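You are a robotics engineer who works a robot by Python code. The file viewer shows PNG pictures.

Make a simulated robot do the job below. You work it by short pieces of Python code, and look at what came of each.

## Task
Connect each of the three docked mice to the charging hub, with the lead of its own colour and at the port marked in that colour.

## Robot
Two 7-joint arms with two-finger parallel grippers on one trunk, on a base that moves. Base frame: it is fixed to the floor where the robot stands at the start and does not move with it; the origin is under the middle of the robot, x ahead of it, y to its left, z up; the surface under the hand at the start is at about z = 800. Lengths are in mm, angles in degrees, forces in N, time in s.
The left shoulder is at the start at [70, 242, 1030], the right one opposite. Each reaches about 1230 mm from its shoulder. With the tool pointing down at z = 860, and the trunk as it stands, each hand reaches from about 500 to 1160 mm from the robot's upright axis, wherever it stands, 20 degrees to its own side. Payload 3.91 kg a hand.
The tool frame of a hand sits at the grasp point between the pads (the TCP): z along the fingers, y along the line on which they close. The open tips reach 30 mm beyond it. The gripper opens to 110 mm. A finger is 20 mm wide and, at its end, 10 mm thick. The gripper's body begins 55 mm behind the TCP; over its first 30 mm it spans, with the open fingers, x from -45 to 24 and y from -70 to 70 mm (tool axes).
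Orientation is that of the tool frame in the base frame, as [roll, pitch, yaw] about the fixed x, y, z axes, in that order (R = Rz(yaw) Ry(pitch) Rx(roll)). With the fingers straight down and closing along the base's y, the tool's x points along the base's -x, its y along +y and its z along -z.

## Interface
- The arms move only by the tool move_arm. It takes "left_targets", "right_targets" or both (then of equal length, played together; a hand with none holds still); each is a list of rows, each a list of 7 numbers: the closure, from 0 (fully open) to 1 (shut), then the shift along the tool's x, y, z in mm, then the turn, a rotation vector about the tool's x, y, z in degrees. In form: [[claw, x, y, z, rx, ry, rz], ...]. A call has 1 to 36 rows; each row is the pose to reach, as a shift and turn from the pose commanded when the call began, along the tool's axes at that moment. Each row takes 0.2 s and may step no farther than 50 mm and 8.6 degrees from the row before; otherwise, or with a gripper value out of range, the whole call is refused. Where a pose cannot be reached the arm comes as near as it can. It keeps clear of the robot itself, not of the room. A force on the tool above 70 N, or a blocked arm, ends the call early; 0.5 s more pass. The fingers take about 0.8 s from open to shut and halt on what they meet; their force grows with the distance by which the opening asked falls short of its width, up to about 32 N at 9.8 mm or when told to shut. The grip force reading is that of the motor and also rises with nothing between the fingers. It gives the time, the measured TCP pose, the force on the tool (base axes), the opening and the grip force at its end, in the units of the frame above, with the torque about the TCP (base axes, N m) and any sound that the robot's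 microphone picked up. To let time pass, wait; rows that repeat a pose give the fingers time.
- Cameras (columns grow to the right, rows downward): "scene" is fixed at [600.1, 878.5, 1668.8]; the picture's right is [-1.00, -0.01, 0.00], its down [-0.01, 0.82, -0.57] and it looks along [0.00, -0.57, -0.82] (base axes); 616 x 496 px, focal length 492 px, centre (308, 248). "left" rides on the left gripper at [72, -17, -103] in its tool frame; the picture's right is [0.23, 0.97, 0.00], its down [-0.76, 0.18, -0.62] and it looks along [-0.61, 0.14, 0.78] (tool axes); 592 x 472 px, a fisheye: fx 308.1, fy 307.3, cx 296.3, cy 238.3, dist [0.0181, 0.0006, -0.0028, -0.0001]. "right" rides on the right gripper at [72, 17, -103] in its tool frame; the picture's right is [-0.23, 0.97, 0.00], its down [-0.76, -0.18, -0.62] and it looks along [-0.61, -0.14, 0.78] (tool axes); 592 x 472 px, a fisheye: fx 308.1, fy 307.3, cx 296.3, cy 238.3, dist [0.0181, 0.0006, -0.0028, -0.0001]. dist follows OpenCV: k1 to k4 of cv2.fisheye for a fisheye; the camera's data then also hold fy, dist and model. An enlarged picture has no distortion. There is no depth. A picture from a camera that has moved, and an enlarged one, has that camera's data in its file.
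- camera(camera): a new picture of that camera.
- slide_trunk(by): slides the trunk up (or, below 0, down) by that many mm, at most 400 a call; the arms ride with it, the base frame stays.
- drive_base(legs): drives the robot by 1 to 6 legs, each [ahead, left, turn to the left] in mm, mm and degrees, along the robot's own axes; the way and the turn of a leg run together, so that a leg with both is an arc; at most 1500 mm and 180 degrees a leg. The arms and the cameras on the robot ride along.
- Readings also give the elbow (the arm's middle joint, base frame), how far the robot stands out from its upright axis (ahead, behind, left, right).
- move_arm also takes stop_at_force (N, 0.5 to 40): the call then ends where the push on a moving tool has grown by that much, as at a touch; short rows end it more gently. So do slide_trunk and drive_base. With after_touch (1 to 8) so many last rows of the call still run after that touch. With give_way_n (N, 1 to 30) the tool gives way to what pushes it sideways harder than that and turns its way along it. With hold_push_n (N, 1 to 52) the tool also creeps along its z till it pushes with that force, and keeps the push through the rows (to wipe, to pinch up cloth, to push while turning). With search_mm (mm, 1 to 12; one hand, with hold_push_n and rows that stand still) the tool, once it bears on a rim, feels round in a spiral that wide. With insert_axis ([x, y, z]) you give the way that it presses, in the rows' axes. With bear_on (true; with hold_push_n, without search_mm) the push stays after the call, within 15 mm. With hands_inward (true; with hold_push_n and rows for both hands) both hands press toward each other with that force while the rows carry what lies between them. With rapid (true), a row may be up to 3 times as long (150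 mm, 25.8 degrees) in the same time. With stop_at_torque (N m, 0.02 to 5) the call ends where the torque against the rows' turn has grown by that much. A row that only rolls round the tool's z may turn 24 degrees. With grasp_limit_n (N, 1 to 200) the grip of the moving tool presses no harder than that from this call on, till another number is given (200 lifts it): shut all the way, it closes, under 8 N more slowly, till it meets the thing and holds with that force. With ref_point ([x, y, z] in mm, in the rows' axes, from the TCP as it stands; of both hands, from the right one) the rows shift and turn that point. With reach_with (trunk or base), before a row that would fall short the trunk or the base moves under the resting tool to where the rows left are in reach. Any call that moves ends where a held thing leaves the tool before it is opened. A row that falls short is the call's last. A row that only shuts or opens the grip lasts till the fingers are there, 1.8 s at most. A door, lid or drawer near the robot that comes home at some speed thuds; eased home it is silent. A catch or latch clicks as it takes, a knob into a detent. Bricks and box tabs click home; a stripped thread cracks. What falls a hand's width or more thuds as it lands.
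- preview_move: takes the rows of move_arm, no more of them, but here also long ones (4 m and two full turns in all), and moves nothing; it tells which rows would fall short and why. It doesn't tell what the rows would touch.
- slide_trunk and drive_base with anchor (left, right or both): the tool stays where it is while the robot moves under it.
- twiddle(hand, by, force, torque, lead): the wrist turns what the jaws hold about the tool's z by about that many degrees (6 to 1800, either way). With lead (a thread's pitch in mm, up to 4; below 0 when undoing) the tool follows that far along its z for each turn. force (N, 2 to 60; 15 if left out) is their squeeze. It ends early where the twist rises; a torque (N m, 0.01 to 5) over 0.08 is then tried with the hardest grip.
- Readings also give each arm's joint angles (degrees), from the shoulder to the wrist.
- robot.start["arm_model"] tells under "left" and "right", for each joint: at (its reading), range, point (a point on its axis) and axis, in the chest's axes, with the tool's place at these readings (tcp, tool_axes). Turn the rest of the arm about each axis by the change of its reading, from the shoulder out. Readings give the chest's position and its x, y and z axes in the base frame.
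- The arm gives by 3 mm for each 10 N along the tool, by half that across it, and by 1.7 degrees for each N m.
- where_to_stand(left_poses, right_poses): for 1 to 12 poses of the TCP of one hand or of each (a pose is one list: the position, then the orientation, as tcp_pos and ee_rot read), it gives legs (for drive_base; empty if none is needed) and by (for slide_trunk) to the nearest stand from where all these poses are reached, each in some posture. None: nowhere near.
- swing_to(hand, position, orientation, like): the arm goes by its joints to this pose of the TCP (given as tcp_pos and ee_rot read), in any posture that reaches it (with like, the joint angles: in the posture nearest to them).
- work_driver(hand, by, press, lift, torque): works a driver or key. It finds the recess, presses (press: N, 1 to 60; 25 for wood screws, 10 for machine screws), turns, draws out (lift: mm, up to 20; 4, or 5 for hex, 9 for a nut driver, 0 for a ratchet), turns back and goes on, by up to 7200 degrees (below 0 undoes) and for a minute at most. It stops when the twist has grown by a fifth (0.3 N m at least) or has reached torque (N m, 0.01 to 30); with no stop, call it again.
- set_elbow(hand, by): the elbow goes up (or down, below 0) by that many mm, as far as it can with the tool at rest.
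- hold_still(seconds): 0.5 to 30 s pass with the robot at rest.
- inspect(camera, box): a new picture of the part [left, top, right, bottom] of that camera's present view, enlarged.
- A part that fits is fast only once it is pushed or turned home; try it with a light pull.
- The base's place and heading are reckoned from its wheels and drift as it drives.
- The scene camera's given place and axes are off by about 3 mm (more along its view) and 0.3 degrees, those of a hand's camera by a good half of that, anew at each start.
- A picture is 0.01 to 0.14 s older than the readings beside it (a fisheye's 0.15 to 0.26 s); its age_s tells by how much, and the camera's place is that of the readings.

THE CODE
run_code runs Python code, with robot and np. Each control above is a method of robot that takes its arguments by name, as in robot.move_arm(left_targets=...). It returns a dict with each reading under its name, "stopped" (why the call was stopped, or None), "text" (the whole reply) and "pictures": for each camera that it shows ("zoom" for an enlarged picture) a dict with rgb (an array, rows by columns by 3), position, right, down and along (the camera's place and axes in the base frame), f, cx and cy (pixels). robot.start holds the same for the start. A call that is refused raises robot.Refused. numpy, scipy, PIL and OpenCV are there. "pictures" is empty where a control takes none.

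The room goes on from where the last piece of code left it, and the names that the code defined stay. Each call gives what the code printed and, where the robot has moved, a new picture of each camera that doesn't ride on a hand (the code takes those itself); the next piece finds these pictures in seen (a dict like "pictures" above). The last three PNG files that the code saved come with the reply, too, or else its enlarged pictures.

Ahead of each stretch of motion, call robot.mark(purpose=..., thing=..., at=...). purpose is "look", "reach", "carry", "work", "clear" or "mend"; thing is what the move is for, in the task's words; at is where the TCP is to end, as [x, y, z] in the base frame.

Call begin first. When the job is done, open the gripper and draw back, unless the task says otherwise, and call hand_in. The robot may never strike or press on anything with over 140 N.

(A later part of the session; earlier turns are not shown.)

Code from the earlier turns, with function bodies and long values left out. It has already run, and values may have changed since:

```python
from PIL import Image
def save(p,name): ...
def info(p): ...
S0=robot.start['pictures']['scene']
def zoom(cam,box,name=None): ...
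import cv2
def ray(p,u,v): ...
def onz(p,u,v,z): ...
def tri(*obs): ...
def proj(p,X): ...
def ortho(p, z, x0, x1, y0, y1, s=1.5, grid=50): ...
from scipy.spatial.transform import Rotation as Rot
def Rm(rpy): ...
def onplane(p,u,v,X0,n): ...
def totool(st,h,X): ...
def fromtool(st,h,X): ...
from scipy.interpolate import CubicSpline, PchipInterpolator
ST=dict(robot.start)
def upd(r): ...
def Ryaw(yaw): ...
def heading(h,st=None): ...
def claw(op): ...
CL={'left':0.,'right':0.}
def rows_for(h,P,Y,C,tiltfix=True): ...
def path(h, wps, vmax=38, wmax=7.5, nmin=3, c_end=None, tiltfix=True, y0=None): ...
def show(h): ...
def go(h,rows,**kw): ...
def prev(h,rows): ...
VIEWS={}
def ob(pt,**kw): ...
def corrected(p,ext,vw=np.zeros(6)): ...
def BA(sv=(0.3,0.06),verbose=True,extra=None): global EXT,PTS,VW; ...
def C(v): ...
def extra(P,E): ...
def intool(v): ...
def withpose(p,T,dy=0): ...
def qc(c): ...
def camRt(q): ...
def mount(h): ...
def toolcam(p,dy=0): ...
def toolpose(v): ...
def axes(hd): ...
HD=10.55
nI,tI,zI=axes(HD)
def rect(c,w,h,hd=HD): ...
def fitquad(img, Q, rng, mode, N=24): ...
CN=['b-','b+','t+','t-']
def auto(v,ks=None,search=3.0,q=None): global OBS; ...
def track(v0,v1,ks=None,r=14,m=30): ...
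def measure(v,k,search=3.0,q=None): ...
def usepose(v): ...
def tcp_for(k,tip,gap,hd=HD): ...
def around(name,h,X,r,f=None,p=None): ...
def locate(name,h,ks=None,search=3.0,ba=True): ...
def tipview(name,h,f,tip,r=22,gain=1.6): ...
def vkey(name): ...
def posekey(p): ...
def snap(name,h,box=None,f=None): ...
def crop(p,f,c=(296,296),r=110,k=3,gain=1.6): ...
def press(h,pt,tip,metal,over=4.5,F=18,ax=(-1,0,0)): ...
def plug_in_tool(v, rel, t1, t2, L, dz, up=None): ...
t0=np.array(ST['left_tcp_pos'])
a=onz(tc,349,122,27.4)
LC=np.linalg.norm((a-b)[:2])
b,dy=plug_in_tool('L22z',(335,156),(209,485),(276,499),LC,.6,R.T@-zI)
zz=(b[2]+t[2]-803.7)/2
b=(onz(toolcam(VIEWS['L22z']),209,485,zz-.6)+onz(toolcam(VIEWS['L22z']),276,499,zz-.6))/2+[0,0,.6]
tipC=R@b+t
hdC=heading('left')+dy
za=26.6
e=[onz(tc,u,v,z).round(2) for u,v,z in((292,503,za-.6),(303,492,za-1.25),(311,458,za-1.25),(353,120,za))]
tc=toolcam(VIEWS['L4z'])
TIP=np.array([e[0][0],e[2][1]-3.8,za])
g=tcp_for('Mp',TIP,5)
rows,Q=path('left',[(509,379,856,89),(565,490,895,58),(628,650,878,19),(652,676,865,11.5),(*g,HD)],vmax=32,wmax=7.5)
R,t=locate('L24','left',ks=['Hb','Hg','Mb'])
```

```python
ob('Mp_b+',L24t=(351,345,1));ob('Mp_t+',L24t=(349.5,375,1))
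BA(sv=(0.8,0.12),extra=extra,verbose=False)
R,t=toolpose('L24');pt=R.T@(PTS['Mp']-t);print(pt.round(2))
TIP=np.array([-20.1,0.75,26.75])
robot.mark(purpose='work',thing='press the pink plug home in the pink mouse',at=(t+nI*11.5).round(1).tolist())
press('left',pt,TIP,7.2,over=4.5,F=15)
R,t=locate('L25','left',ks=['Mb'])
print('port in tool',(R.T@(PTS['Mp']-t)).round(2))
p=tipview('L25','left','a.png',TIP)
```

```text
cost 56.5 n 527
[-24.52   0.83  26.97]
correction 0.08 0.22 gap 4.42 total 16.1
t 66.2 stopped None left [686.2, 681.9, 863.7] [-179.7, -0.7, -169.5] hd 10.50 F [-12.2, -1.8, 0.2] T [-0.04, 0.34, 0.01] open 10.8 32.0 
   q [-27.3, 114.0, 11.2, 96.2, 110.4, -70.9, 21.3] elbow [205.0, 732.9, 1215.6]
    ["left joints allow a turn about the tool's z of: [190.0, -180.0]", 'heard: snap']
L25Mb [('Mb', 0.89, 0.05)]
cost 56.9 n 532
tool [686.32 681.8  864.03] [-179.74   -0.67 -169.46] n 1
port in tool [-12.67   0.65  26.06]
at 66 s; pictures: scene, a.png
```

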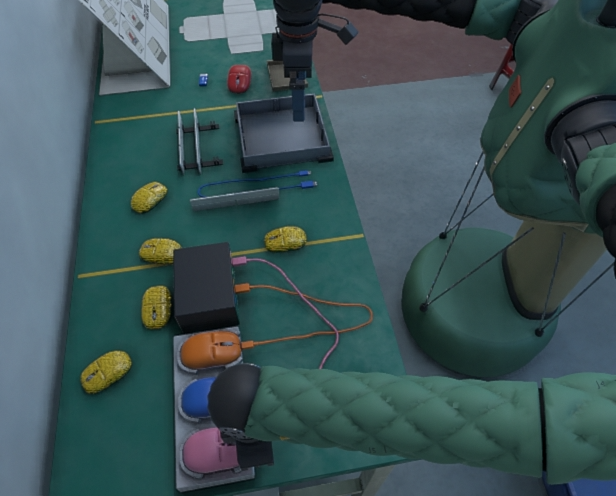

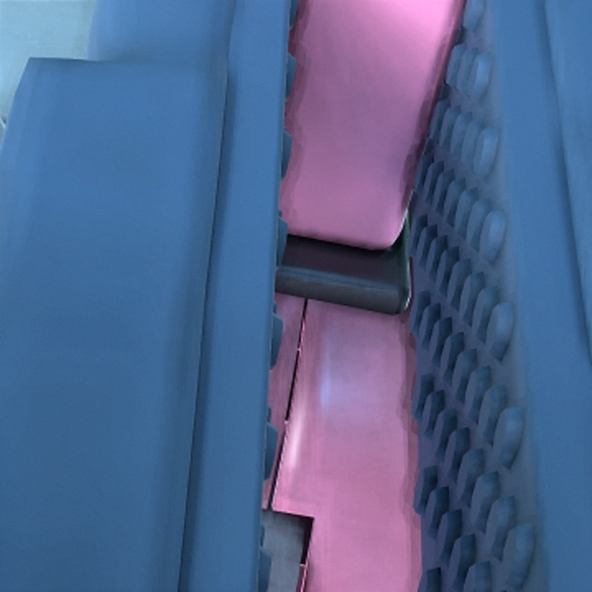

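```python
go('left',[[1,2.4,0,0,0,0,0]]+[[1,4.8,0,0,0,0,0]]*4)
R,t=locate('L26','left',ks=['Mb'])
print('port in tool',(R.T@(PTS['Mp']-t)).round(2))
p=tipview('L26','left','a.png',TIP)
Sw=snap('Sw','scene',[150,130,450,496]);Image.fromarray(ortho(C('Sw'),802,400,950,0,780,1.4)).save('b.png')
Rw=snap('R0w','right',[200,20,440,260]);Image.fromarray(ortho(C('R0w'),802.5,540,900,-30,240,2.5,grid=20)).save('c.png')
```

```text
t 67.3 stopped None left [684.6, 680.8, 864.8] [-179.8, 0.2, -169.5] hd 10.50 F [0.3, 1.0, -1.1] T [0.01, -0.04, 0.02] open 10.8 31.5 
   q [-26.2, 113.5, 10.7, 97.0, 109.6, -70.6, 21.9] elbow [202.0, 735.5, 1211.5]
    ["left joints allow a turn about the tool's z of: [190.0, -180.0]"]
L26Mb [('Mb', 0.89, 0.07)]
cost 57.6 n 537
tool [685.6  681.58 865.16] [-1.7977e+02  1.1000e-01 -1.6946e+02] n 1
port in tool [-13.13   0.86  27.49]
at 67 s; pictures: scene, a.png, b.png, c.png
```

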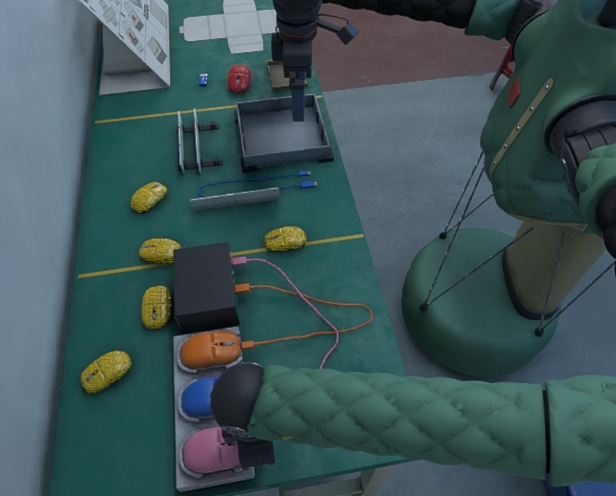

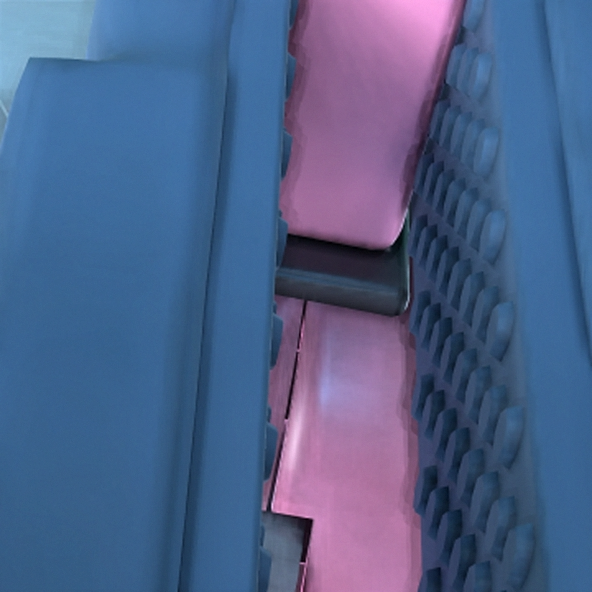

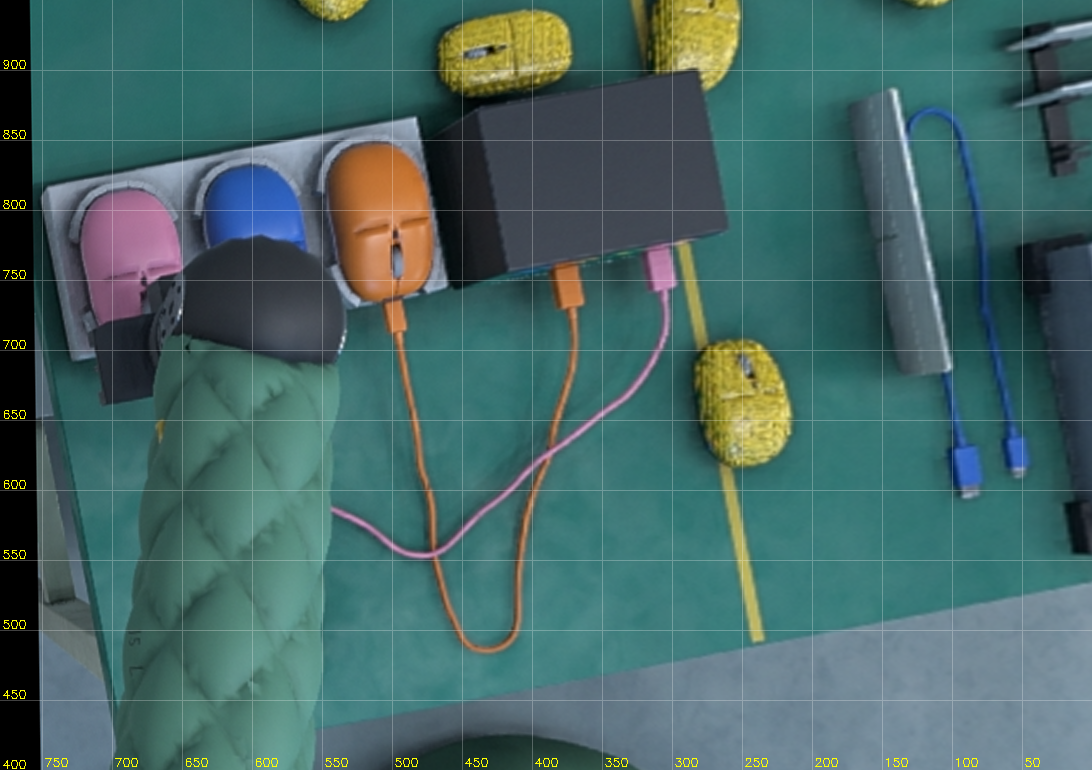

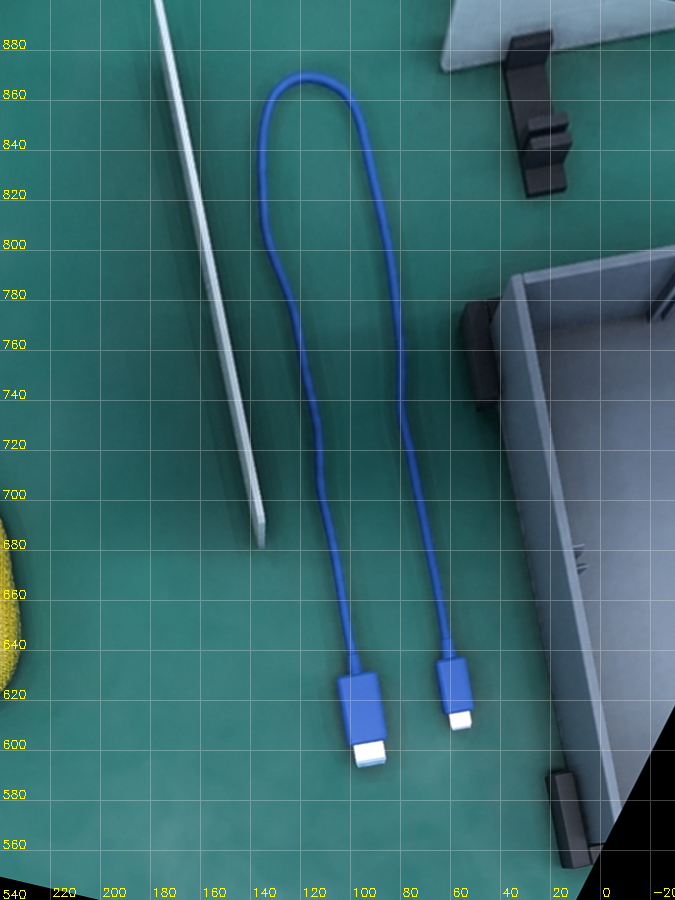

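```python
import time
from scipy.interpolate import splprep,splev
def skew(v):
    S=np.zeros(v.shape[:-1]+(3,3));S[...,0,1]=-v[...,2];S[...,0,2]=v[...,1];S[...,1,0]=v[...,2];S[...,1,2]=-v[...,0];S[...,2,0]=-v[...,1];S[...,2,1]=v[...,0];return S
class Rod:
    # chain from the held plug's rear to the free plug; SI units
    def __init__(s,pts,EI,mu,big=True,mem=1.,GJ=None,lin=.012,N=30):
        P=np.array(pts,float)/1000;tck,_=splprep(P.T,s=0,k=2);u=np.linspace(0,1,2000);Q=np.array(splev(u,tck)).T
        L=np.r_[0,np.cumsum(np.linalg.norm(np.diff(Q,axis=0),axis=1))];s.l=L[-1]/N;s.L=L[-1]
        X=np.array([np.interp(np.linspace(0,L[-1],N+1),L,Q[:,i]) for i in(0,1)]).T
        a=np.unwrap(np.arctan2(*np.diff(X,axis=0).T[::-1]));a=np.r_[a[0],a,a[-1]];s.a0=a[0];s.N=N
        s.J=Rot.from_rotvec(np.outer(np.diff(a),[0,0,1]));s.J0=Rot.from_rotvec(np.outer(np.diff(a)*mem,[0,0,1]))
        s.k=np.sqrt(np.array([GJ or EI*.8,EI,EI])/s.l);s.mu=mu;s.p0=np.r_[X[0],.8035];s.R0=Rot.from_rotvec([0,0,a[0]]).as_matrix()
        l,w,h,m=(.036,.008,.004,.006) if big else (.03,.0058,.003,.003)
        s.loc=np.array([[x,y,z] for x in(.008,l) for y in(-w,w) for z in(-h,h)]);s.body=np.r_[np.arange(N),[N]*8]
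        s.m=np.r_[[lin*s.l]*N,[m/8]*8];s.rad=np.r_[[.0018]*N,[0]*8];s.X=s.fk(s.J)[0];s.fn=s.m*9.8;s.fix=None
    def fk(s,J):
        M=J.as_matrix();R=s.R0;p=s.p0;Rs=[];O=[];X=[]
        for i in range(s.N+1):
            R=R@M[i];Rs.append(R);O.append(p)
            if i<s.N: p=p+R[:,0]*s.l;X.append(p)
        return np.r_[X,p+s.loc@R.T],np.array(Rs),np.array(O)
    def step(s,p0,R0,iters=40):
        s.p0=p0;s.R0=R0;Xp=s.X.copy();kc=60.;eps=2e-4;kv=.02;mask=(s.body[:,None]>=np.arange(s.N+1)[None])
        def en(J,X):
            e=(s.J0.inv()*J).as_rotvec();pen=np.maximum(0,.8005+s.rad-X[:,2]);d=X-Xp
            return .5*((e*s.k)**2).sum()+9.8*s.m@X[:,2]+.5*kc*pen@pen+s.mu*s.fn@np.sqrt((d[:,:2]**2).sum(1)+eps**2)+.5*kv*(d**2).sum(),e,pen,d
        X,Rs,O=s.fk(s.J);lam=1e-5
        for it in range(iters):
            E,e,pen,d=en(s.J,X)
            Jx=-(skew(X[:,None]-O[None])@Rs[None])*mask[...,None,None];Jx=Jx.transpose(0,2,1,3).reshape(-1,3*(s.N+1))
            w=s.mu*s.fn/np.sqrt((d[:,:2]**2).sum(1)+eps**2)
            F=kv*d+np.c_[w[:,None]*d[:,:2],9.8*s.m-kc*pen];W=kv+np.c_[w,w,kc*(X[:,2]<.8007+s.rad)]
            g=Jx.T@F.ravel()+(e*s.k**2).ravel();H=Jx.T@(W.reshape(-1,1)*Jx)+np.diag(np.tile(s.k**2,s.N+1)+lam)
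            dq=-np.linalg.solve(H,g);al=min(1,.3/abs(dq).max())
            for ls in range(12):
                Jn=s.J*Rot.from_rotvec(al*dq.reshape(-1,3));Xn,Rn,On=s.fk(Jn)
                if en(Jn,Xn)[0]<E: break
                al*=.5
            mv=abs(Xn-X).max();s.J,X,Rs,O=Jn,Xn,Rn,On
            if it%8==7: s.fn=.5*s.fn+.5*np.minimum(kc*np.maximum(0,.8005+s.rad-X[:,2]),.05)
            if mv<2e-5 and it>8: break
        s.fn=np.minimum(kc*np.maximum(0,.8005+s.rad-X[:,2]),.05);s.X=X;s.Rp=Rs[-1];return X*1000
def simulate(rod,wps,rear,ds=6):
    # wps of the TCP: (x,y,z,heading); first is the grasp
    W=np.array(wps,float);d=np.maximum(np.linalg.norm(np.diff(W[:,:3],axis=0),axis=1)/ds,abs(np.diff(W[:,3]))/3);s=np.r_[0,np.cumsum(d)]
    Q=PchipInterpolator(s,W)(np.linspace(0,s[-1],int(s[-1])+1));out=[]
    off=rod.p0*1000-(W[0,:3]-axes(W[0,3])[0]*rear);
    for q in np.r_[Q,[Q[-1]]*3]:
        p=(q[:3]-axes(q[3])[0]*rear+off)/1000;R=Rot.from_rotvec([0,0,rod.a0+np.radians(q[3]-W[0,3])]).as_matrix()
        out.append(np.r_[[p*1000],rod.step(p,R)])
    return np.array(out)
def draw(im,X,col,x1=950,y1=780,s=1.4):
    P=np.c_[(y1-X[:,1])*s,(x1-X[:,0])*s].astype(np.int32);cv2.polylines(im,[P[:-8]],False,col,1,cv2.LINE_AA);cv2.polylines(im,[P[-8:][[0,2,6,4]]],True,col,1)
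oc=[(650,427),(651,500),(657,600),(655,645),(637,664),(618,645),(615,600),(612,500),(611.8,428)]
pk=[(546,361),(546,300),(550,200),(548,150),(528,130),(508,150),(506,200),(508,300),(508.2,360)]
im=ortho(C('Sw'),802,400,950,0,780,1.4,grid=0)//2
t0=time.time()
for EI,col in((2e-5,(255,255,0)),(6e-5,(0,255,255)),(2e-4,(255,255,255))):
    r=Rod(oc,EI,.7);o=simulate(r,[(649,410,831,-92),(650,413,852,-85),(660,460,872,-35),(680,503,866,3),(716,515,864,10.5)],16);draw(im,o[-1],col)
    r=Rod(pk,EI,.7,big=False);o=simulate(r,[(546,383,831,91),(548,381,850,88),(615,345,872,48),(700,326,865,15),(749,333,864,10.5)],21);draw(im,o[-1],col)
print(time.time()-t0);Image.fromarray(im).save('a.png')
```

```text
14.8682541847229
at 67 s; pictures: a.png
```

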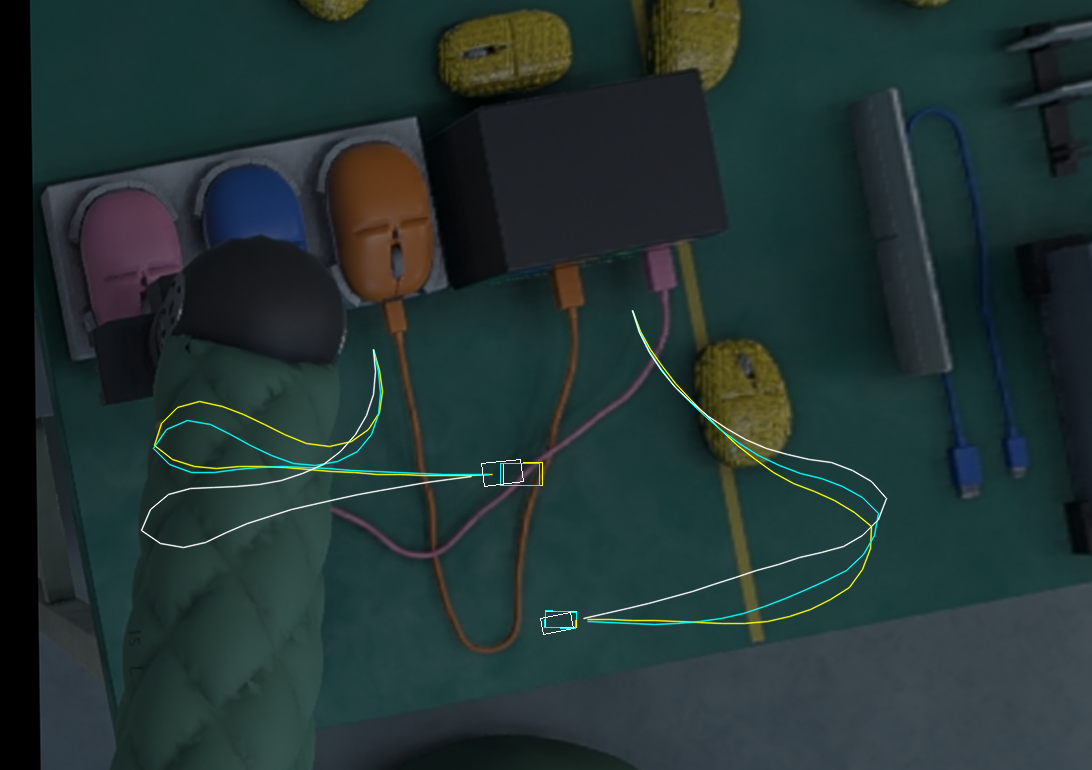

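```python
bl=[(645,61),(690,71),(735,80),(790,83),(840,93),(862,101),(870,117),(860,133),(830,135),(800,131),(770,122),(700,111),(638,99)]
PA,PB=np.array([680,136.]),np.array([872,174.])
def clear_plate(o):
    X=np.concatenate([o,(o[:,1:31]+o[:,:30])/2],1);u=(PB-PA)/np.linalg.norm(PB-PA);s=np.clip((X[...,:2]-PA)@u,0,np.linalg.norm(PB-PA))
    d=np.sqrt((np.linalg.norm(X[...,:2]-PA-s[...,None]*u,axis=-1))**2+np.maximum(0,X[...,2]-839)**2).min(1)-3.3
    return d
def edge(o): 
    c=o[:,-8:].mean(1);return (c[:,0]-(535-0.186*c[:,1]))
def test(wps,name,sets=((2e-5,.7,1),(5e-5,.5,1),(5e-5,1.,1),(5e-5,.8,.5),(1.2e-4,.8,1))):
    im=ortho(C('Sw'),802,400,950,0,780,1.4,grid=0)//2;outs=[]
    for (EI,mu,mem),col in zip(sets,((255,255,0),(0,255,255),(255,255,255),(255,0,255),(0,255,0))):
        r=Rod(bl,EI,mu,mem=mem);o=simulate(r,wps,16,ds=9);d=clear_plate(o);outs.append(o)
        draw(im,o[-1],col);draw(im,o[d.argmin()],tuple(c//2 for c in col))
        print(name,EI,mu,mem,'L %.0f clear %.0f at %d/%d'%(r.L*1000,d.min(),d.argmin(),len(d)),'edge %.0f'%edge(o).min(),'A at',o[-1,-8:].mean(0).round(0),'hd %.0f'%np.degrees(np.arctan2(r.Rp[1,0],r.Rp[0,0])),'up %.2f'%r.Rp[2,2],'max z %.0f'%o[:,-8:,2].mean(1).max())
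    return im,outs
end=[(640,588,872,368),(686,596,864,370.5),(700,598.5,864,370.5)]
P1=[(629,58,831,188),(630,52,930,188),(630,45,1130,200),(610,70,1290,260),(560,200,1290,330),(540,400,1130,360),(580,540,950,366)]+end
P2=[(629,58,831,188),(630,52,930,188),(630,45,1150,200),(620,80,1370,270),(570,200,1390,340),(555,260,1340,362),(550,430,1150,365),(585,550,950,367)]+end
P3=[(629,58,831,188),(625,55,900,190),(570,60,1050,230),(500,150,1130,290),(480,350,1080,345),(560,530,950,365)]+end
for nm,P,f in(('P1',P1,'a.png'),('P2',P2,'b.png'),('P3',P3,'c.png')):
    im,outs=test(P,nm);Image.fromarray(im).save(f)
```

```text
P1 2e-05 0.7 1 L 486 clear 7 at 32/153 edge 83 A at [596. 119. 804.] hd -76 up 1.00 max z 806
P1 5e-05 0.5 1 L 486 clear 11 at 27/153 edge 60 A at [571. 133. 804.] hd -98 up -1.00 max z 814
P1 5e-05 1.0 1 L 486 clear 14 at 27/153 edge 61 A at [573. 122. 804.] hd -96 up -1.00 max z 814
P1 5e-05 0.8 0.5 L 486 clear 2 at 27/153 edge 83 A at [596. 120. 804.] hd -76 up 1.00 max z 810
P1 0.00012 0.8 1 L 486 clear 18 at 16/153 edge 66 A at [593. 142. 804.] hd -85 up 1.00 max z 816
P2 2e-05 0.7 1 L 486 clear 7 at 32/169 edge 32 A at [523. 239. 804.] hd -42 up -1.00 max z 858
P2 5e-05 0.5 1 L 486 clear 11 at 27/169 edge 29 A at [515. 262. 804.] hd -84 up -1.00 max z 865
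P2 5e-05 1.0 1 L 486 clear 14 at 28/169 edge 18 A at [505. 261. 804.] hd -85 up -1.00 max z 865
P2 5e-05 0.8 0.5 L 486 clear 2 at 27/169 edge 11 A at [501. 242. 804.] hd -49 up -1.00 max z 861
P2 0.00012 0.8 1 L 486 clear 19 at 17/169 edge -0 A at [495. 276. 804.] hd -89 up 1.00 max z 880
P3 2e-05 0.7 1 L 486 clear 1 at 28/119 edge 96 A at [613. 111. 804.] hd -86 up 1.00 max z 804
P3 5e-05 0.5 1 L 486 clear -3 at 36/119 edge 96 A at [611. 129. 804.] hd -82 up 1.00 max z 804
P3 5e-05 1.0 1 L 486 clear -3 at 40/119 edge 98 A at [616. 114. 804.] hd -81 up 1.00 max z 804
P3 5e-05 0.8 0.5 L 486 clear -3 at 26/119 edge 99 A at [622. 111. 804.] hd -80 up 1.00 max z 804
P3 0.00012 0.8 1 L 486 clear -3 at 31/119 edge 73 A at [582. 141. 804.] hd -88 up 1.00 max z 804
at 67 s; pictures: a.png, b.png, c.png
```

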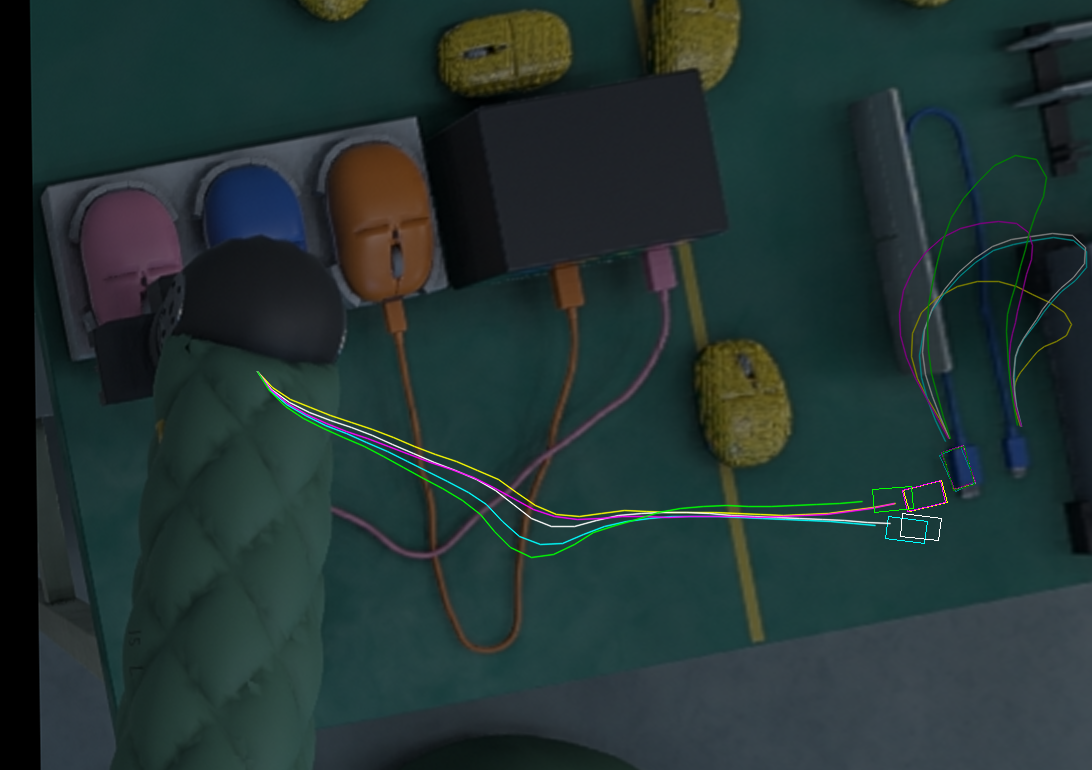

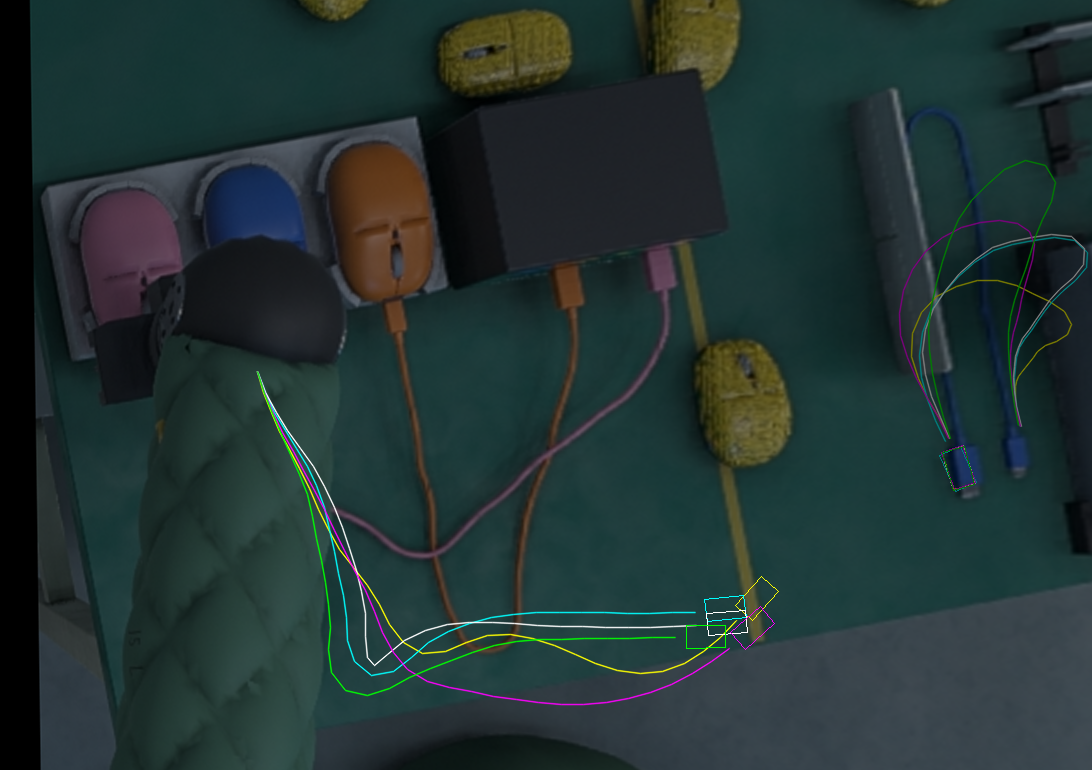

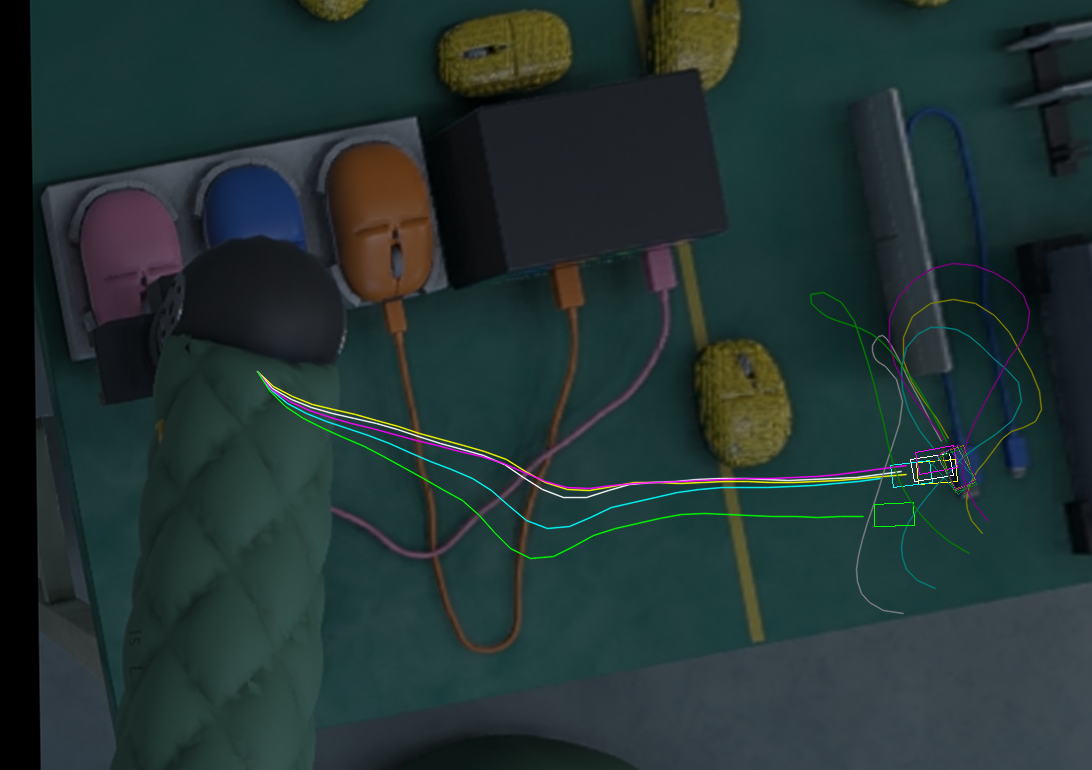

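```python
import os;print(os.cpu_count())
tail=[(610,70,1290,280),(560,200,1290,335),(540,400,1130,360),(580,540,950,366)]+end
cands={
'away':[(629,58,831,188),(630,52,900,188),(640,-20,1020,195),(640,-50,1170,215),(625,-10,1280,250)]+tail,
'fwd':[(629,58,831,188),(634,55,900,188),(700,30,1020,195),(720,20,1170,215),(670,30,1290,250)]+tail,
'fwdaway':[(629,58,831,188),(632,50,900,188),(680,-30,1020,195),(690,-50,1170,220),(650,0,1280,255)]+tail,
'cw':[(629,58,831,188),(630,52,900,180),(640,0,1020,165),(640,-10,1170,185),(625,20,1290,240)]+tail,
'ccw':[(629,58,831,188),(630,50,900,200),(640,-20,1020,250),(640,-40,1170,280),(625,0,1280,290),(610,70,1290,305)]+tail[1:],
}
for nm,P in cands.items():
    im,outs=test(P,nm,sets=((2e-5,.7,1),(5e-5,.8,1),(5e-5,.8,.5),(1.2e-4,.8,1)))
    print('   ',[int(x) for x in np.min([clear_plate(o) for o in outs],0)[::5]])
```

```text
2
away 2e-05 0.7 1 L 486 clear 14 at 27/159 edge 85 A at [597. 122. 804.] hd -72 up 1.00 max z 807
away 5e-05 0.8 1 L 486 clear 17 at 21/159 edge 65 A at [576. 130. 804.] hd -91 up -1.00 max z 814
away 5e-05 0.8 0.5 L 486 clear 8 at 18/159 edge 62 A at [574. 124. 804.] hd -85 up -1.00 max z 814
away 0.00012 0.8 1 L 486 clear 20 at 15/159 edge 69 A at [599. 147. 804.] hd -83 up 1.00 max z 815
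    [18, 14, 12, 10, 8, 8, 13, 21, 30, 40, 47, 53, 56, 52, 45, 35, 62, 71, 71, 70, 70, 70, 70, 70, 70, 70, 70, 70, 70, 70, 67, 67]
fwd 2e-05 0.7 1 L 486 clear 17 at 37/160 edge 85 A at [597. 120. 804.] hd -72 up 1.00 max z 807
fwd 5e-05 0.8 1 L 486 clear 20 at 29/160 edge 63 A at [575. 126. 804.] hd -95 up -1.00 max z 814
fwd 5e-05 0.8 0.5 L 486 clear 8 at 25/160 edge 85 A at [597. 121. 804.] hd -74 up 1.00 max z 813
fwd 0.00012 0.8 1 L 486 clear 22 at 20/160 edge 71 A at [599. 146. 804.] hd -83 up 1.00 max z 816
    [18, 15, 12, 12, 10, 8, 10, 14, 20, 28, 35, 43, 45, 43, 39, 33, 60, 68, 68, 68, 68, 69, 69, 69, 69, 69, 69, 69, 69, 69, 67, 67]
fwdaway 2e-05 0.7 1 L 486 clear 18 at 31/160 edge 85 A at [597. 121. 804.] hd -73 up 1.00 max z 807
fwdaway 5e-05 0.8 1 L 486 clear 19 at 23/160 edge 65 A at [576. 128. 804.] hd -93 up -1.00 max z 814
fwdaway 5e-05 0.8 0.5 L 486 clear 9 at 20/160 edge 62 A at [574. 122. 804.] hd -87 up -1.00 max z 814
fwdaway 0.00012 0.8 1 L 486 clear 21 at 14/160 edge 68 A at [598. 144. 804.] hd -84 up 1.00 max z 815
    [18, 14, 12, 10, 9, 10, 13, 20, 28, 35, 42, 45, 46, 43, 37, 31, 60, 71, 71, 71, 71, 71, 71, 71, 71, 71, 71, 71, 71, 71, 69, 69]
cw 2e-05 0.7 1 L 486 clear 15 at 27/166 edge 85 A at [597. 120. 804.] hd -72 up 1.00 max z 807
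cw 5e-05 0.8 1 L 486 clear 18 at 20/166 edge 64 A at [576. 128. 804.] hd -93 up -1.00 max z 814
cw 5e-05 0.8 0.5 L 486 clear 10 at 18/166 edge 61 A at [573. 123. 804.] hd -87 up -1.00 max z 814
cw 0.00012 0.8 1 L 486 clear 21 at 13/166 edge 76 A at [602. 159. 804.] hd -77 up 1.00 max z 816
    [18, 14, 12, 9, 9, 10, 15, 22, 29, 37, 39, 47, 53, 54, 52, 48, 41, 43, 70, 71, 71, 71, 71, 71, 71, 71, 71, 71, 71, 71, 71, 63, 63, 64]
ccw 2e-05 0.7 1 L 486 clear 10 at 30/155 edge 84 A at [597. 120. 804.] hd -74 up 1.00 max z 807
ccw 5e-05 0.8 1 L 486 clear 13 at 27/155 edge 64 A at [575. 128. 804.] hd -93 up -1.00 max z 814
ccw 5e-05 0.8 0.5 L 486 clear 1 at 31/155 edge 61 A at [574. 121. 804.] hd -88 up -1.00 max z 814
ccw 0.00012 0.8 1 L 486 clear 17 at 19/155 edge 65 A at [594. 143. 804.] hd -84 up 1.00 max z 815
    [18, 14, 11, 7, 1, 1, 1, 6, 17, 28, 39, 47, 48, 43, 36, 55, 72, 72, 72, 72, 72, 72, 72, 72, 72, 72, 72, 72, 72, 72, 72]
at 67 s; pictures: none, as the robot has not moved
```

```python
cands={
'A':[(629,58,831,188),(636,50,890,184),(700,-10,1000,172),(720,-20,1150,190),(665,20,1280,245)]+tail,
'B':[(629,58,831,188),(640,48,885,186),(720,-30,980,180),(740,-40,1130,200),(675,10,1270,250),(610,80,1310,290),(565,200,1300,340),(545,400,1130,362),(580,540,950,366)]+end,
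}
for nm,P in cands.items():
    im,outs=test(P,nm,sets=((2e-5,.7,1),(5e-5,.8,1),(5e-5,.8,.75),(1.2e-4,.8,1)))
    print('   ',[int(x) for x in np.min([clear_plate(o) for o in outs],0)[::5]])
P=[(x,y,z,h-360) for x,y,z,h in cands['A']]
rowsL,Q=path('left',[(680,680,890,10),(620,500,940,-40),(610,200,930,-140)]+P,vmax=130,wmax=30)
rowsR,Q=path('right',[(580,-280,1130,30)],vmax=130,wmax=30)
rowsR=rowsR+[rowsR[-1]]*(len(rowsL)-len(rowsR));print(len(rowsL))
print(robot.preview_move(left_targets=rowsL,right_targets=rowsR)['text'])
```

```text
A 2e-05 0.7 1 L 486 clear 19 at 31/164 edge 85 A at [598. 121. 804.] hd -73 up 1.00 max z 807
A 5e-05 0.8 1 L 486 clear 21 at 25/164 edge 65 A at [576. 127. 804.] hd -93 up -1.00 max z 814
A 5e-05 0.8 0.75 L 486 clear 18 at 14/164 edge 63 A at [575. 124. 804.] hd -91 up -1.00 max z 814
A 0.00012 0.8 1 L 486 clear 23 at 16/164 edge 74 A at [599. 152. 804.] hd -81 up 1.00 max z 816
    [22, 20, 18, 18, 21, 20, 19, 21, 27, 35, 38, 40, 41, 41, 38, 34, 30, 63, 71, 71, 71, 71, 70, 70, 70, 70, 70, 70, 70, 70, 70, 67, 67]
B 2e-05 0.7 1 L 486 clear 20 at 34/165 edge 88 A at [600. 121. 804.] hd -71 up 1.00 max z 811
B 5e-05 0.8 1 L 486 clear 22 at 26/165 edge 66 A at [577. 127. 804.] hd -93 up -1.00 max z 815
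B 5e-05 0.8 0.75 L 486 clear 19 at 14/165 edge 64 A at [576. 124. 804.] hd -91 up -1.00 max z 814
B 0.00012 0.8 1 L 486 clear 23 at 16/165 edge 71 A at [596. 149. 804.] hd -81 up 1.00 max z 815
    [22, 21, 19, 18, 21, 21, 20, 22, 27, 33, 38, 40, 41, 46, 49, 48, 48, 56, 68, 68, 68, 68, 68, 68, 68, 68, 68, 68, 68, 68, 68, 68, 68]
22
left hand would fall short: row 8, 9, 10, 11, 12, 13, 14 (row 8: joint 2, 7 at its end (1 is at the shoulder); short by 27.0 mm and 90.0 degrees; another posture of the arm reaches the last pose; with reach_with the robot looks for a place from which the rows are in reach)
at 67 s; pictures: scene
```

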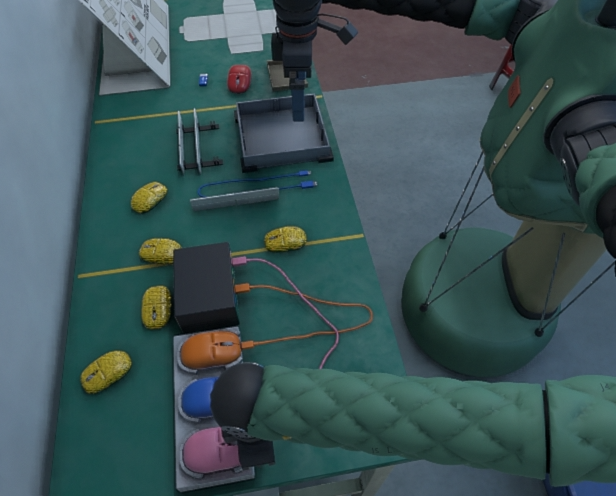

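```python
def unwrap_rows(rows):
    out=[];pv=np.zeros(3)
    for r in rows:
        v=np.array(r[4:]);a=np.linalg.norm(v)
        if a>1e-6:
            v=min([v*(a+360*k)/a for k in(-1,0,1)],key=lambda w:np.linalg.norm(w-pv))
        pv=v;out.append(list(r[:4])+v.tolist())
    return out
def poses(h,W): return unwrap_rows(rows_for(h,[w[:3] for w in W],[w[3] for w in W],[CL[h]]*len(W)))
W=[(680,680,890,10),(620,500,940,-40),(610,350,930,-90),(610,200,930,-140),(629,58,880,-168)]+[(x,y,z,h-360) for x,y,z,h in cands['B']]
WR=[(600,-100,1120,15),(580,-280,1130,30)];WR+=[WR[-1]]*(len(W)-2)
print(robot.preview_move(left_targets=poses('left',W),right_targets=poses('right',WR))['text'])
for n in(4,5,6): print(n,robot.preview_move(left_targets=poses('left',W[:n]),right_targets=poses('right',WR[:n]))['text'])
def pose6(w): return list(w[:3])+Rot.from_matrix(Ryaw(w[3])).as_euler('xyz',degrees=True).tolist()
print(robot.where_to_stand(left_poses=[pose6(w) for w in cands['B'][:12]])['text'])
print(robot.where_to_stand(right_poses=[pose6(w) for w in cands['B'][:12]])['text'])
print({k:ST[k] for k in('chest position','chest axes','robot x, y, heading','stands out','trunk travel left (down, up)')})
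```

```text
left hand would fall short: row 6, 8, 9, 10, 11 (row 6: joint 1, 2 at its end (1 is at the shoulder); short by 8.0 mm and 1.0 degrees; another posture of the arm reaches the last pose; with reach_with the robot looks for a place from which the rows are in reach)
4 every row is in reach
5 every row is in reach
6 left hand would fall short: row 6 (row 6: joint 1, 2 at its end (1 is at the shoulder); short by 7.0 mm and 1.0 degrees; another posture of the arm reaches the last pose; with reach_with the robot looks for a place from which the rows are in reach)
legs: [[-75.0, -75.0, 0.0]]
by: 0.0
legs: [[150.0, 150.0, 0.0]]
by: 0.0
{'chest position': [9.1, 4.7, 1029.9], 'chest axes': [[1.0, -0.0002, -0.0089], [0.0002, 1.0, -0.0048], [0.0089, 0.0048, 0.9999]], 'robot x, y, heading': [4.8, -0.1, 0.1], 'stands out': [739.0, 270.0, 828.0, 413.0], 'trunk travel left (down, up)': [-475.0, 465.0]}
at 67 s; pictures: scene
```

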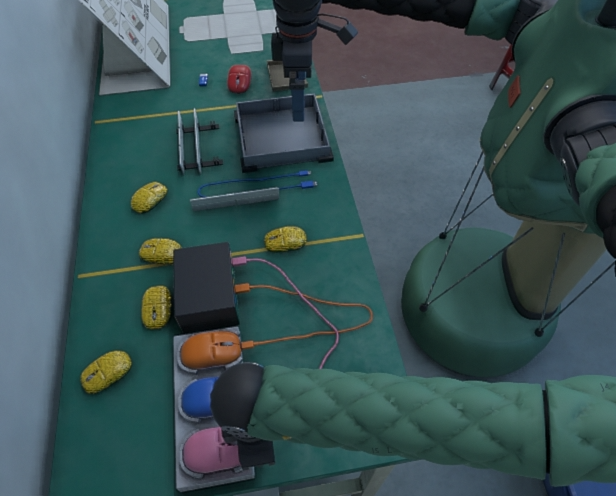

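```python
def relw(w,turn,sh=(0,0)):
    p=Rot.from_euler('z',-turn,degrees=True).apply(np.array(w[:3],float)-[4.8+sh[0],sh[1],0])+[4.8,0,0];return (*p,w[3]-turn)
full=[(629,58,880,-172)]+[(x,y,z,h-360) for x,y,z,h in cands['B']]+[(690,590,900,5),(590,300,920,-60),(580,130,831,-95),(600,120,831,-70),(580,200,900,-60),(690,420,865,10.5),(730,428,864,10.5),(600,450,1000,10.5)]
for turn,sh in((-20,(0,0)),(-30,(0,0)),(-35,(0,0)),(-20,(0,-120))):
    W=[(680,680,900,10),(600,520,940,-60)]+[relw(w,turn,sh) for w in full]
    for part in(W[:16],W[:2]+[W[2]]+W[7:9]+W[11:]):
        try: print(turn,sh,robot.preview_move(left_targets=poses('left',part))['text'])
        except robot.Refused as e: print('refused',e)
print('stool',onz(C('Sw') if 0 else corrected(S0,EXT['scene']),492,86,0).round(0))
s=zoom('scene',[320,0,616,240],'a.png')
```

```text
-20 (0, 0) every row is in reach
-20 (0, 0) every row is in reach
-30 (0, 0) every row is in reach
-30 (0, 0) every row is in reach
-35 (0, 0) every row is in reach
-35 (0, 0) left hand would fall short: row 12, 13, 14 (row 12: joint 4 at its end (1 is at the shoulder); short by 97.0 mm and 18.0 degrees; another posture of the arm reaches the last pose; with reach_with the robot looks for a place from which the rows are in reach)
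-20 (0, -120) every row is in reach
-20 (0, -120) every row is in reach
stool [ -347. -1356.     0.]
at 67 s; pictures: scene, a.png
```

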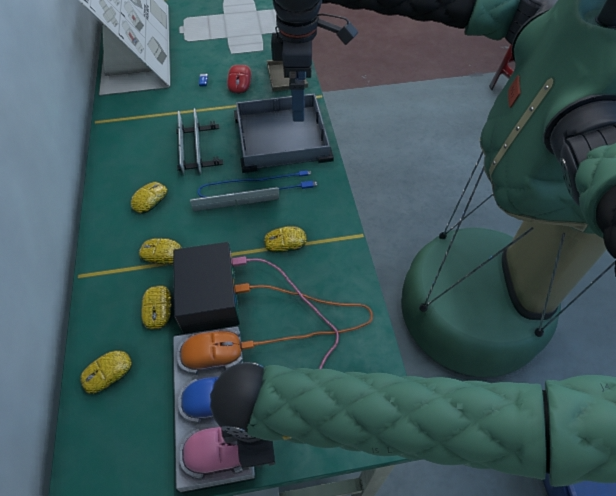

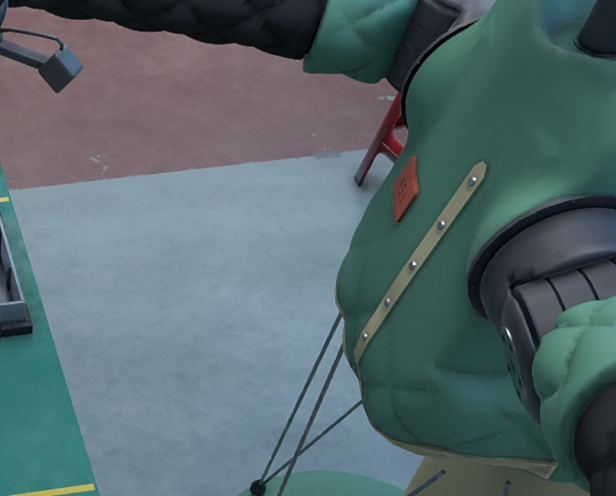

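```python
go('left',[[1,0.9,0,0,0,0,0]]*3)
p=tipview('L26','left','a.png',TIP)
BLUE={k:PTS[k].copy() for k in('bAt','bCt')};print(BLUE)
q=C('Zb');print('C relief',onz(q,256,466,803.7).round(1),'tip',onz(q,160,267,804.3).round(1),'A relief',onz(q,436,382,804.6).round(1),'tip',onz(q,329,122,805.9).round(1))
```

```text
t 68.0 stopped None left [684.8, 681.0, 864.3] [-179.8, 0.3, -169.4] hd 10.60 F [4.1, 1.7, -0.5] T [0.04, -0.1, 0.05] open 10.8 31.8 
   q [-25.9, 113.3, 10.5, 97.2, 109.3, -70.5, 22.0] elbow [200.5, 735.7, 1213.6]
    ["left joints allow a turn about the tool's z of: [190.0, -180.0]"]
{'bAt': array([593.99643077,  92.26677754, 805.68404731]), 'bCt': array([608.80470337,  55.95626919, 804.31528272])}
C relief [645.   62.2 803.7] tip [608.6  55.9 804.3] A relief [638.4  99.6 804.6] tip [594.   92.3 805.9]
at 68 s; pictures: scene, a.png
```

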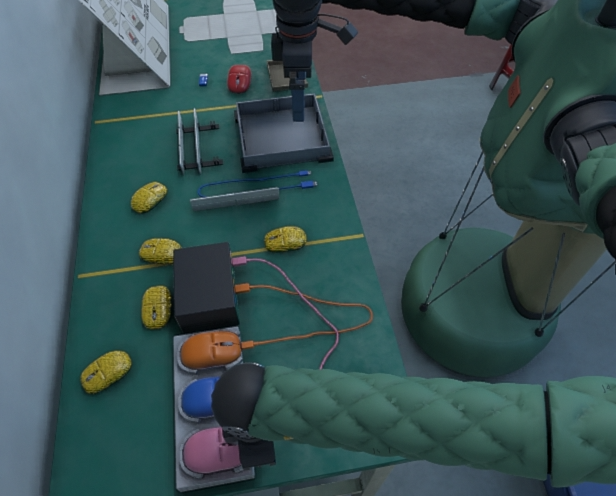

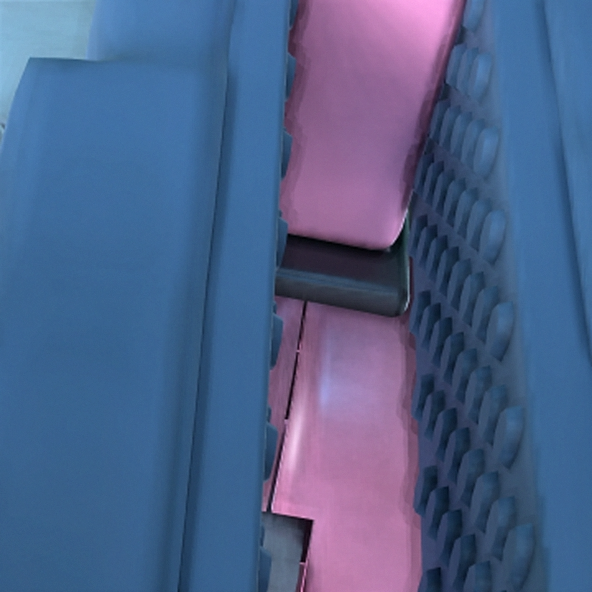

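```python
robot.mark(purpose='clear',thing='small plug of the pink lead',at=[540,600,950])
go('left',[[claw(21),0,0,0,0,0,0]])
t0=np.array(ST['left_tcp_pos'])
rows,Q=path('left',[(t0[0]-2,t0[1]-.4,t0[2]+17,HD),(640,655,925,-12),(540,600,950,-55)],vmax=34,c_end=claw(27))
for r in rows[:3]: r[0]=claw(21)
print(len(rows));go('left',rows)
hdC=-170.2;gC=np.array([608.7,55.9,803.7])-Ryaw(hdC)@np.array([-21,0.4,27.2])
robot.mark(purpose='reach',thing='small plug of the blue lead',at=gC.round(1).tolist())
r=upd(robot.drive_base(legs=[[0,-120,-20]]));show('left');show('right');print(ST['robot x, y, heading'],ST['stands out'])
snap('L27','left',f='a.png');snap('R27','right',f='b.png')
```

```text
t 69.0 stopped None left [682.3, 681.4, 863.4] [-179.7, 0.2, -169.4] hd 10.60 F [0.6, 0.4, 0.3] T [-0.05, 0.02, -0.01] open 20.8 0.1 
   q [-26.1, 113.3, 10.6, 97.1, 109.5, -70.5, 22.0] elbow [200.8, 736.3, 1212.0]
    ["left joints allow a turn about the tool's z of: [190.0, -180.0]"]
12
t 71.9 stopped None left [540.8, 600.4, 951.0] [180.0, -0.4, 124.9] hd -55.10 F [0.5, 0.5, 0.5] T [0.01, 0.0, -0.04] open 26.7 0.1 
   q [19.8, 103.5, -14.7, 118.9, 103.1, -88.7, -30.3] elbow [65.4, 773.3, 1153.9]
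    ["left joints allow a turn about the tool's z of: [140.0, -230.0]"]
t 73.8 stopped None left [693.9, 259.9, 951.8] [179.9, -0.5, 104.8] hd -75.20 F [-0.4, -0.1, -0.4] T [0.0, 0.03, -0.02] open 26.7 0.1 
   q [19.8, 103.4, -14.6, 119.0, 103.1, -88.8, -30.2] elbow [304.9, 582.4, 1150.1]
t 73.8 stopped None right [612.8, -224.2, 1098.9] [179.9, -0.1, 160.0] hd -20.00 F [0.4, 0.6, 0.4] T [0.03, 0.01, 0.0] open 110.1 0.0 
   q [93.3, 13.5, -63.8, 102.8, -80.5, 115.2, -87.9] elbow [429.1, -639.3, 1075.3]
[-21.7, -121.3, -20.1] [707.0, 270.0, 864.0, 414.0]
at 74 s; pictures: scene, a.png, b.png
```

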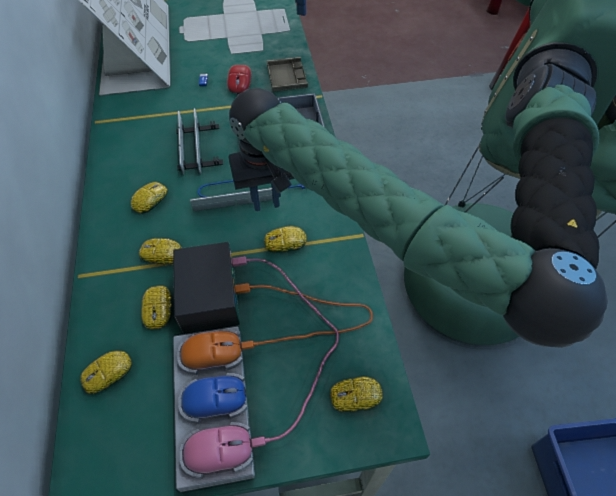

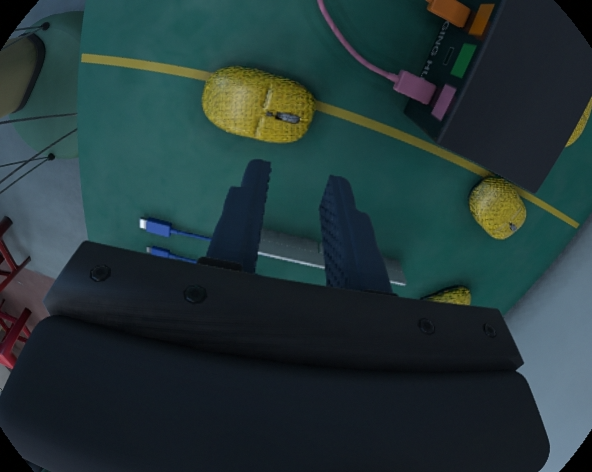

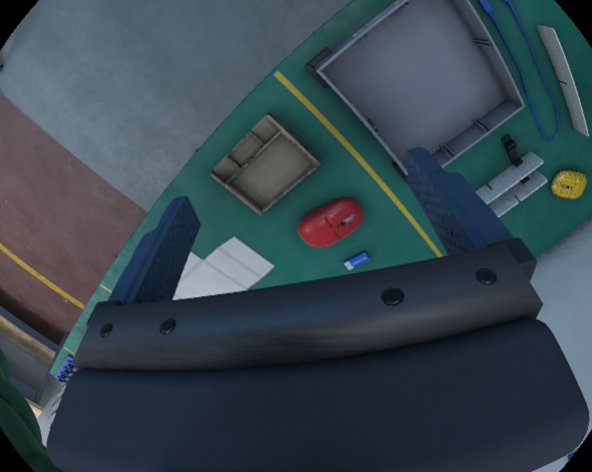

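```python
snap('L27h','left',[420,5,510,125],'a.png');snap('L27b','left',[130,205,220,275],'b.png')
for k in('Lg','Lp','Lo','Hg'):
    m=measure('L27h',k,search=8)
    if m:
        Q0=np.array([proj(C('L27h'),x) for x in (rect(PTS['H'+k[1]]+zI*22,24.2,17.2) if k[0]=='L' else rect(PTS[k],14,6.4))])
        print(k,m[1:],(m[0]-Q0).mean(0).round(1),'px/mm %.1f'%(np.linalg.norm(Q0[1]-Q0[0])/(24.2 if k[0]=='L' else 14)))
print(proj(C('L27b'),PTS['bAt']),proj(C('L27b'),PTS['bCt']),proj(C('L27b'),[638.4,99.6,804.6]))
```

```text
Lg (0.88, 0.05) [0.5 1.1] px/mm 6.3
Lp (0.8, 0.05) [-0.8  3.1] px/mm 5.1
Lo (0.73, 0.05) [ 2.6 -1.9] px/mm 8.1
[ 82.44355651 182.29115714] [133.33405454 345.88864846] [345.00843016 244.14106596]
at 74 s; pictures: a.png, b.png
```

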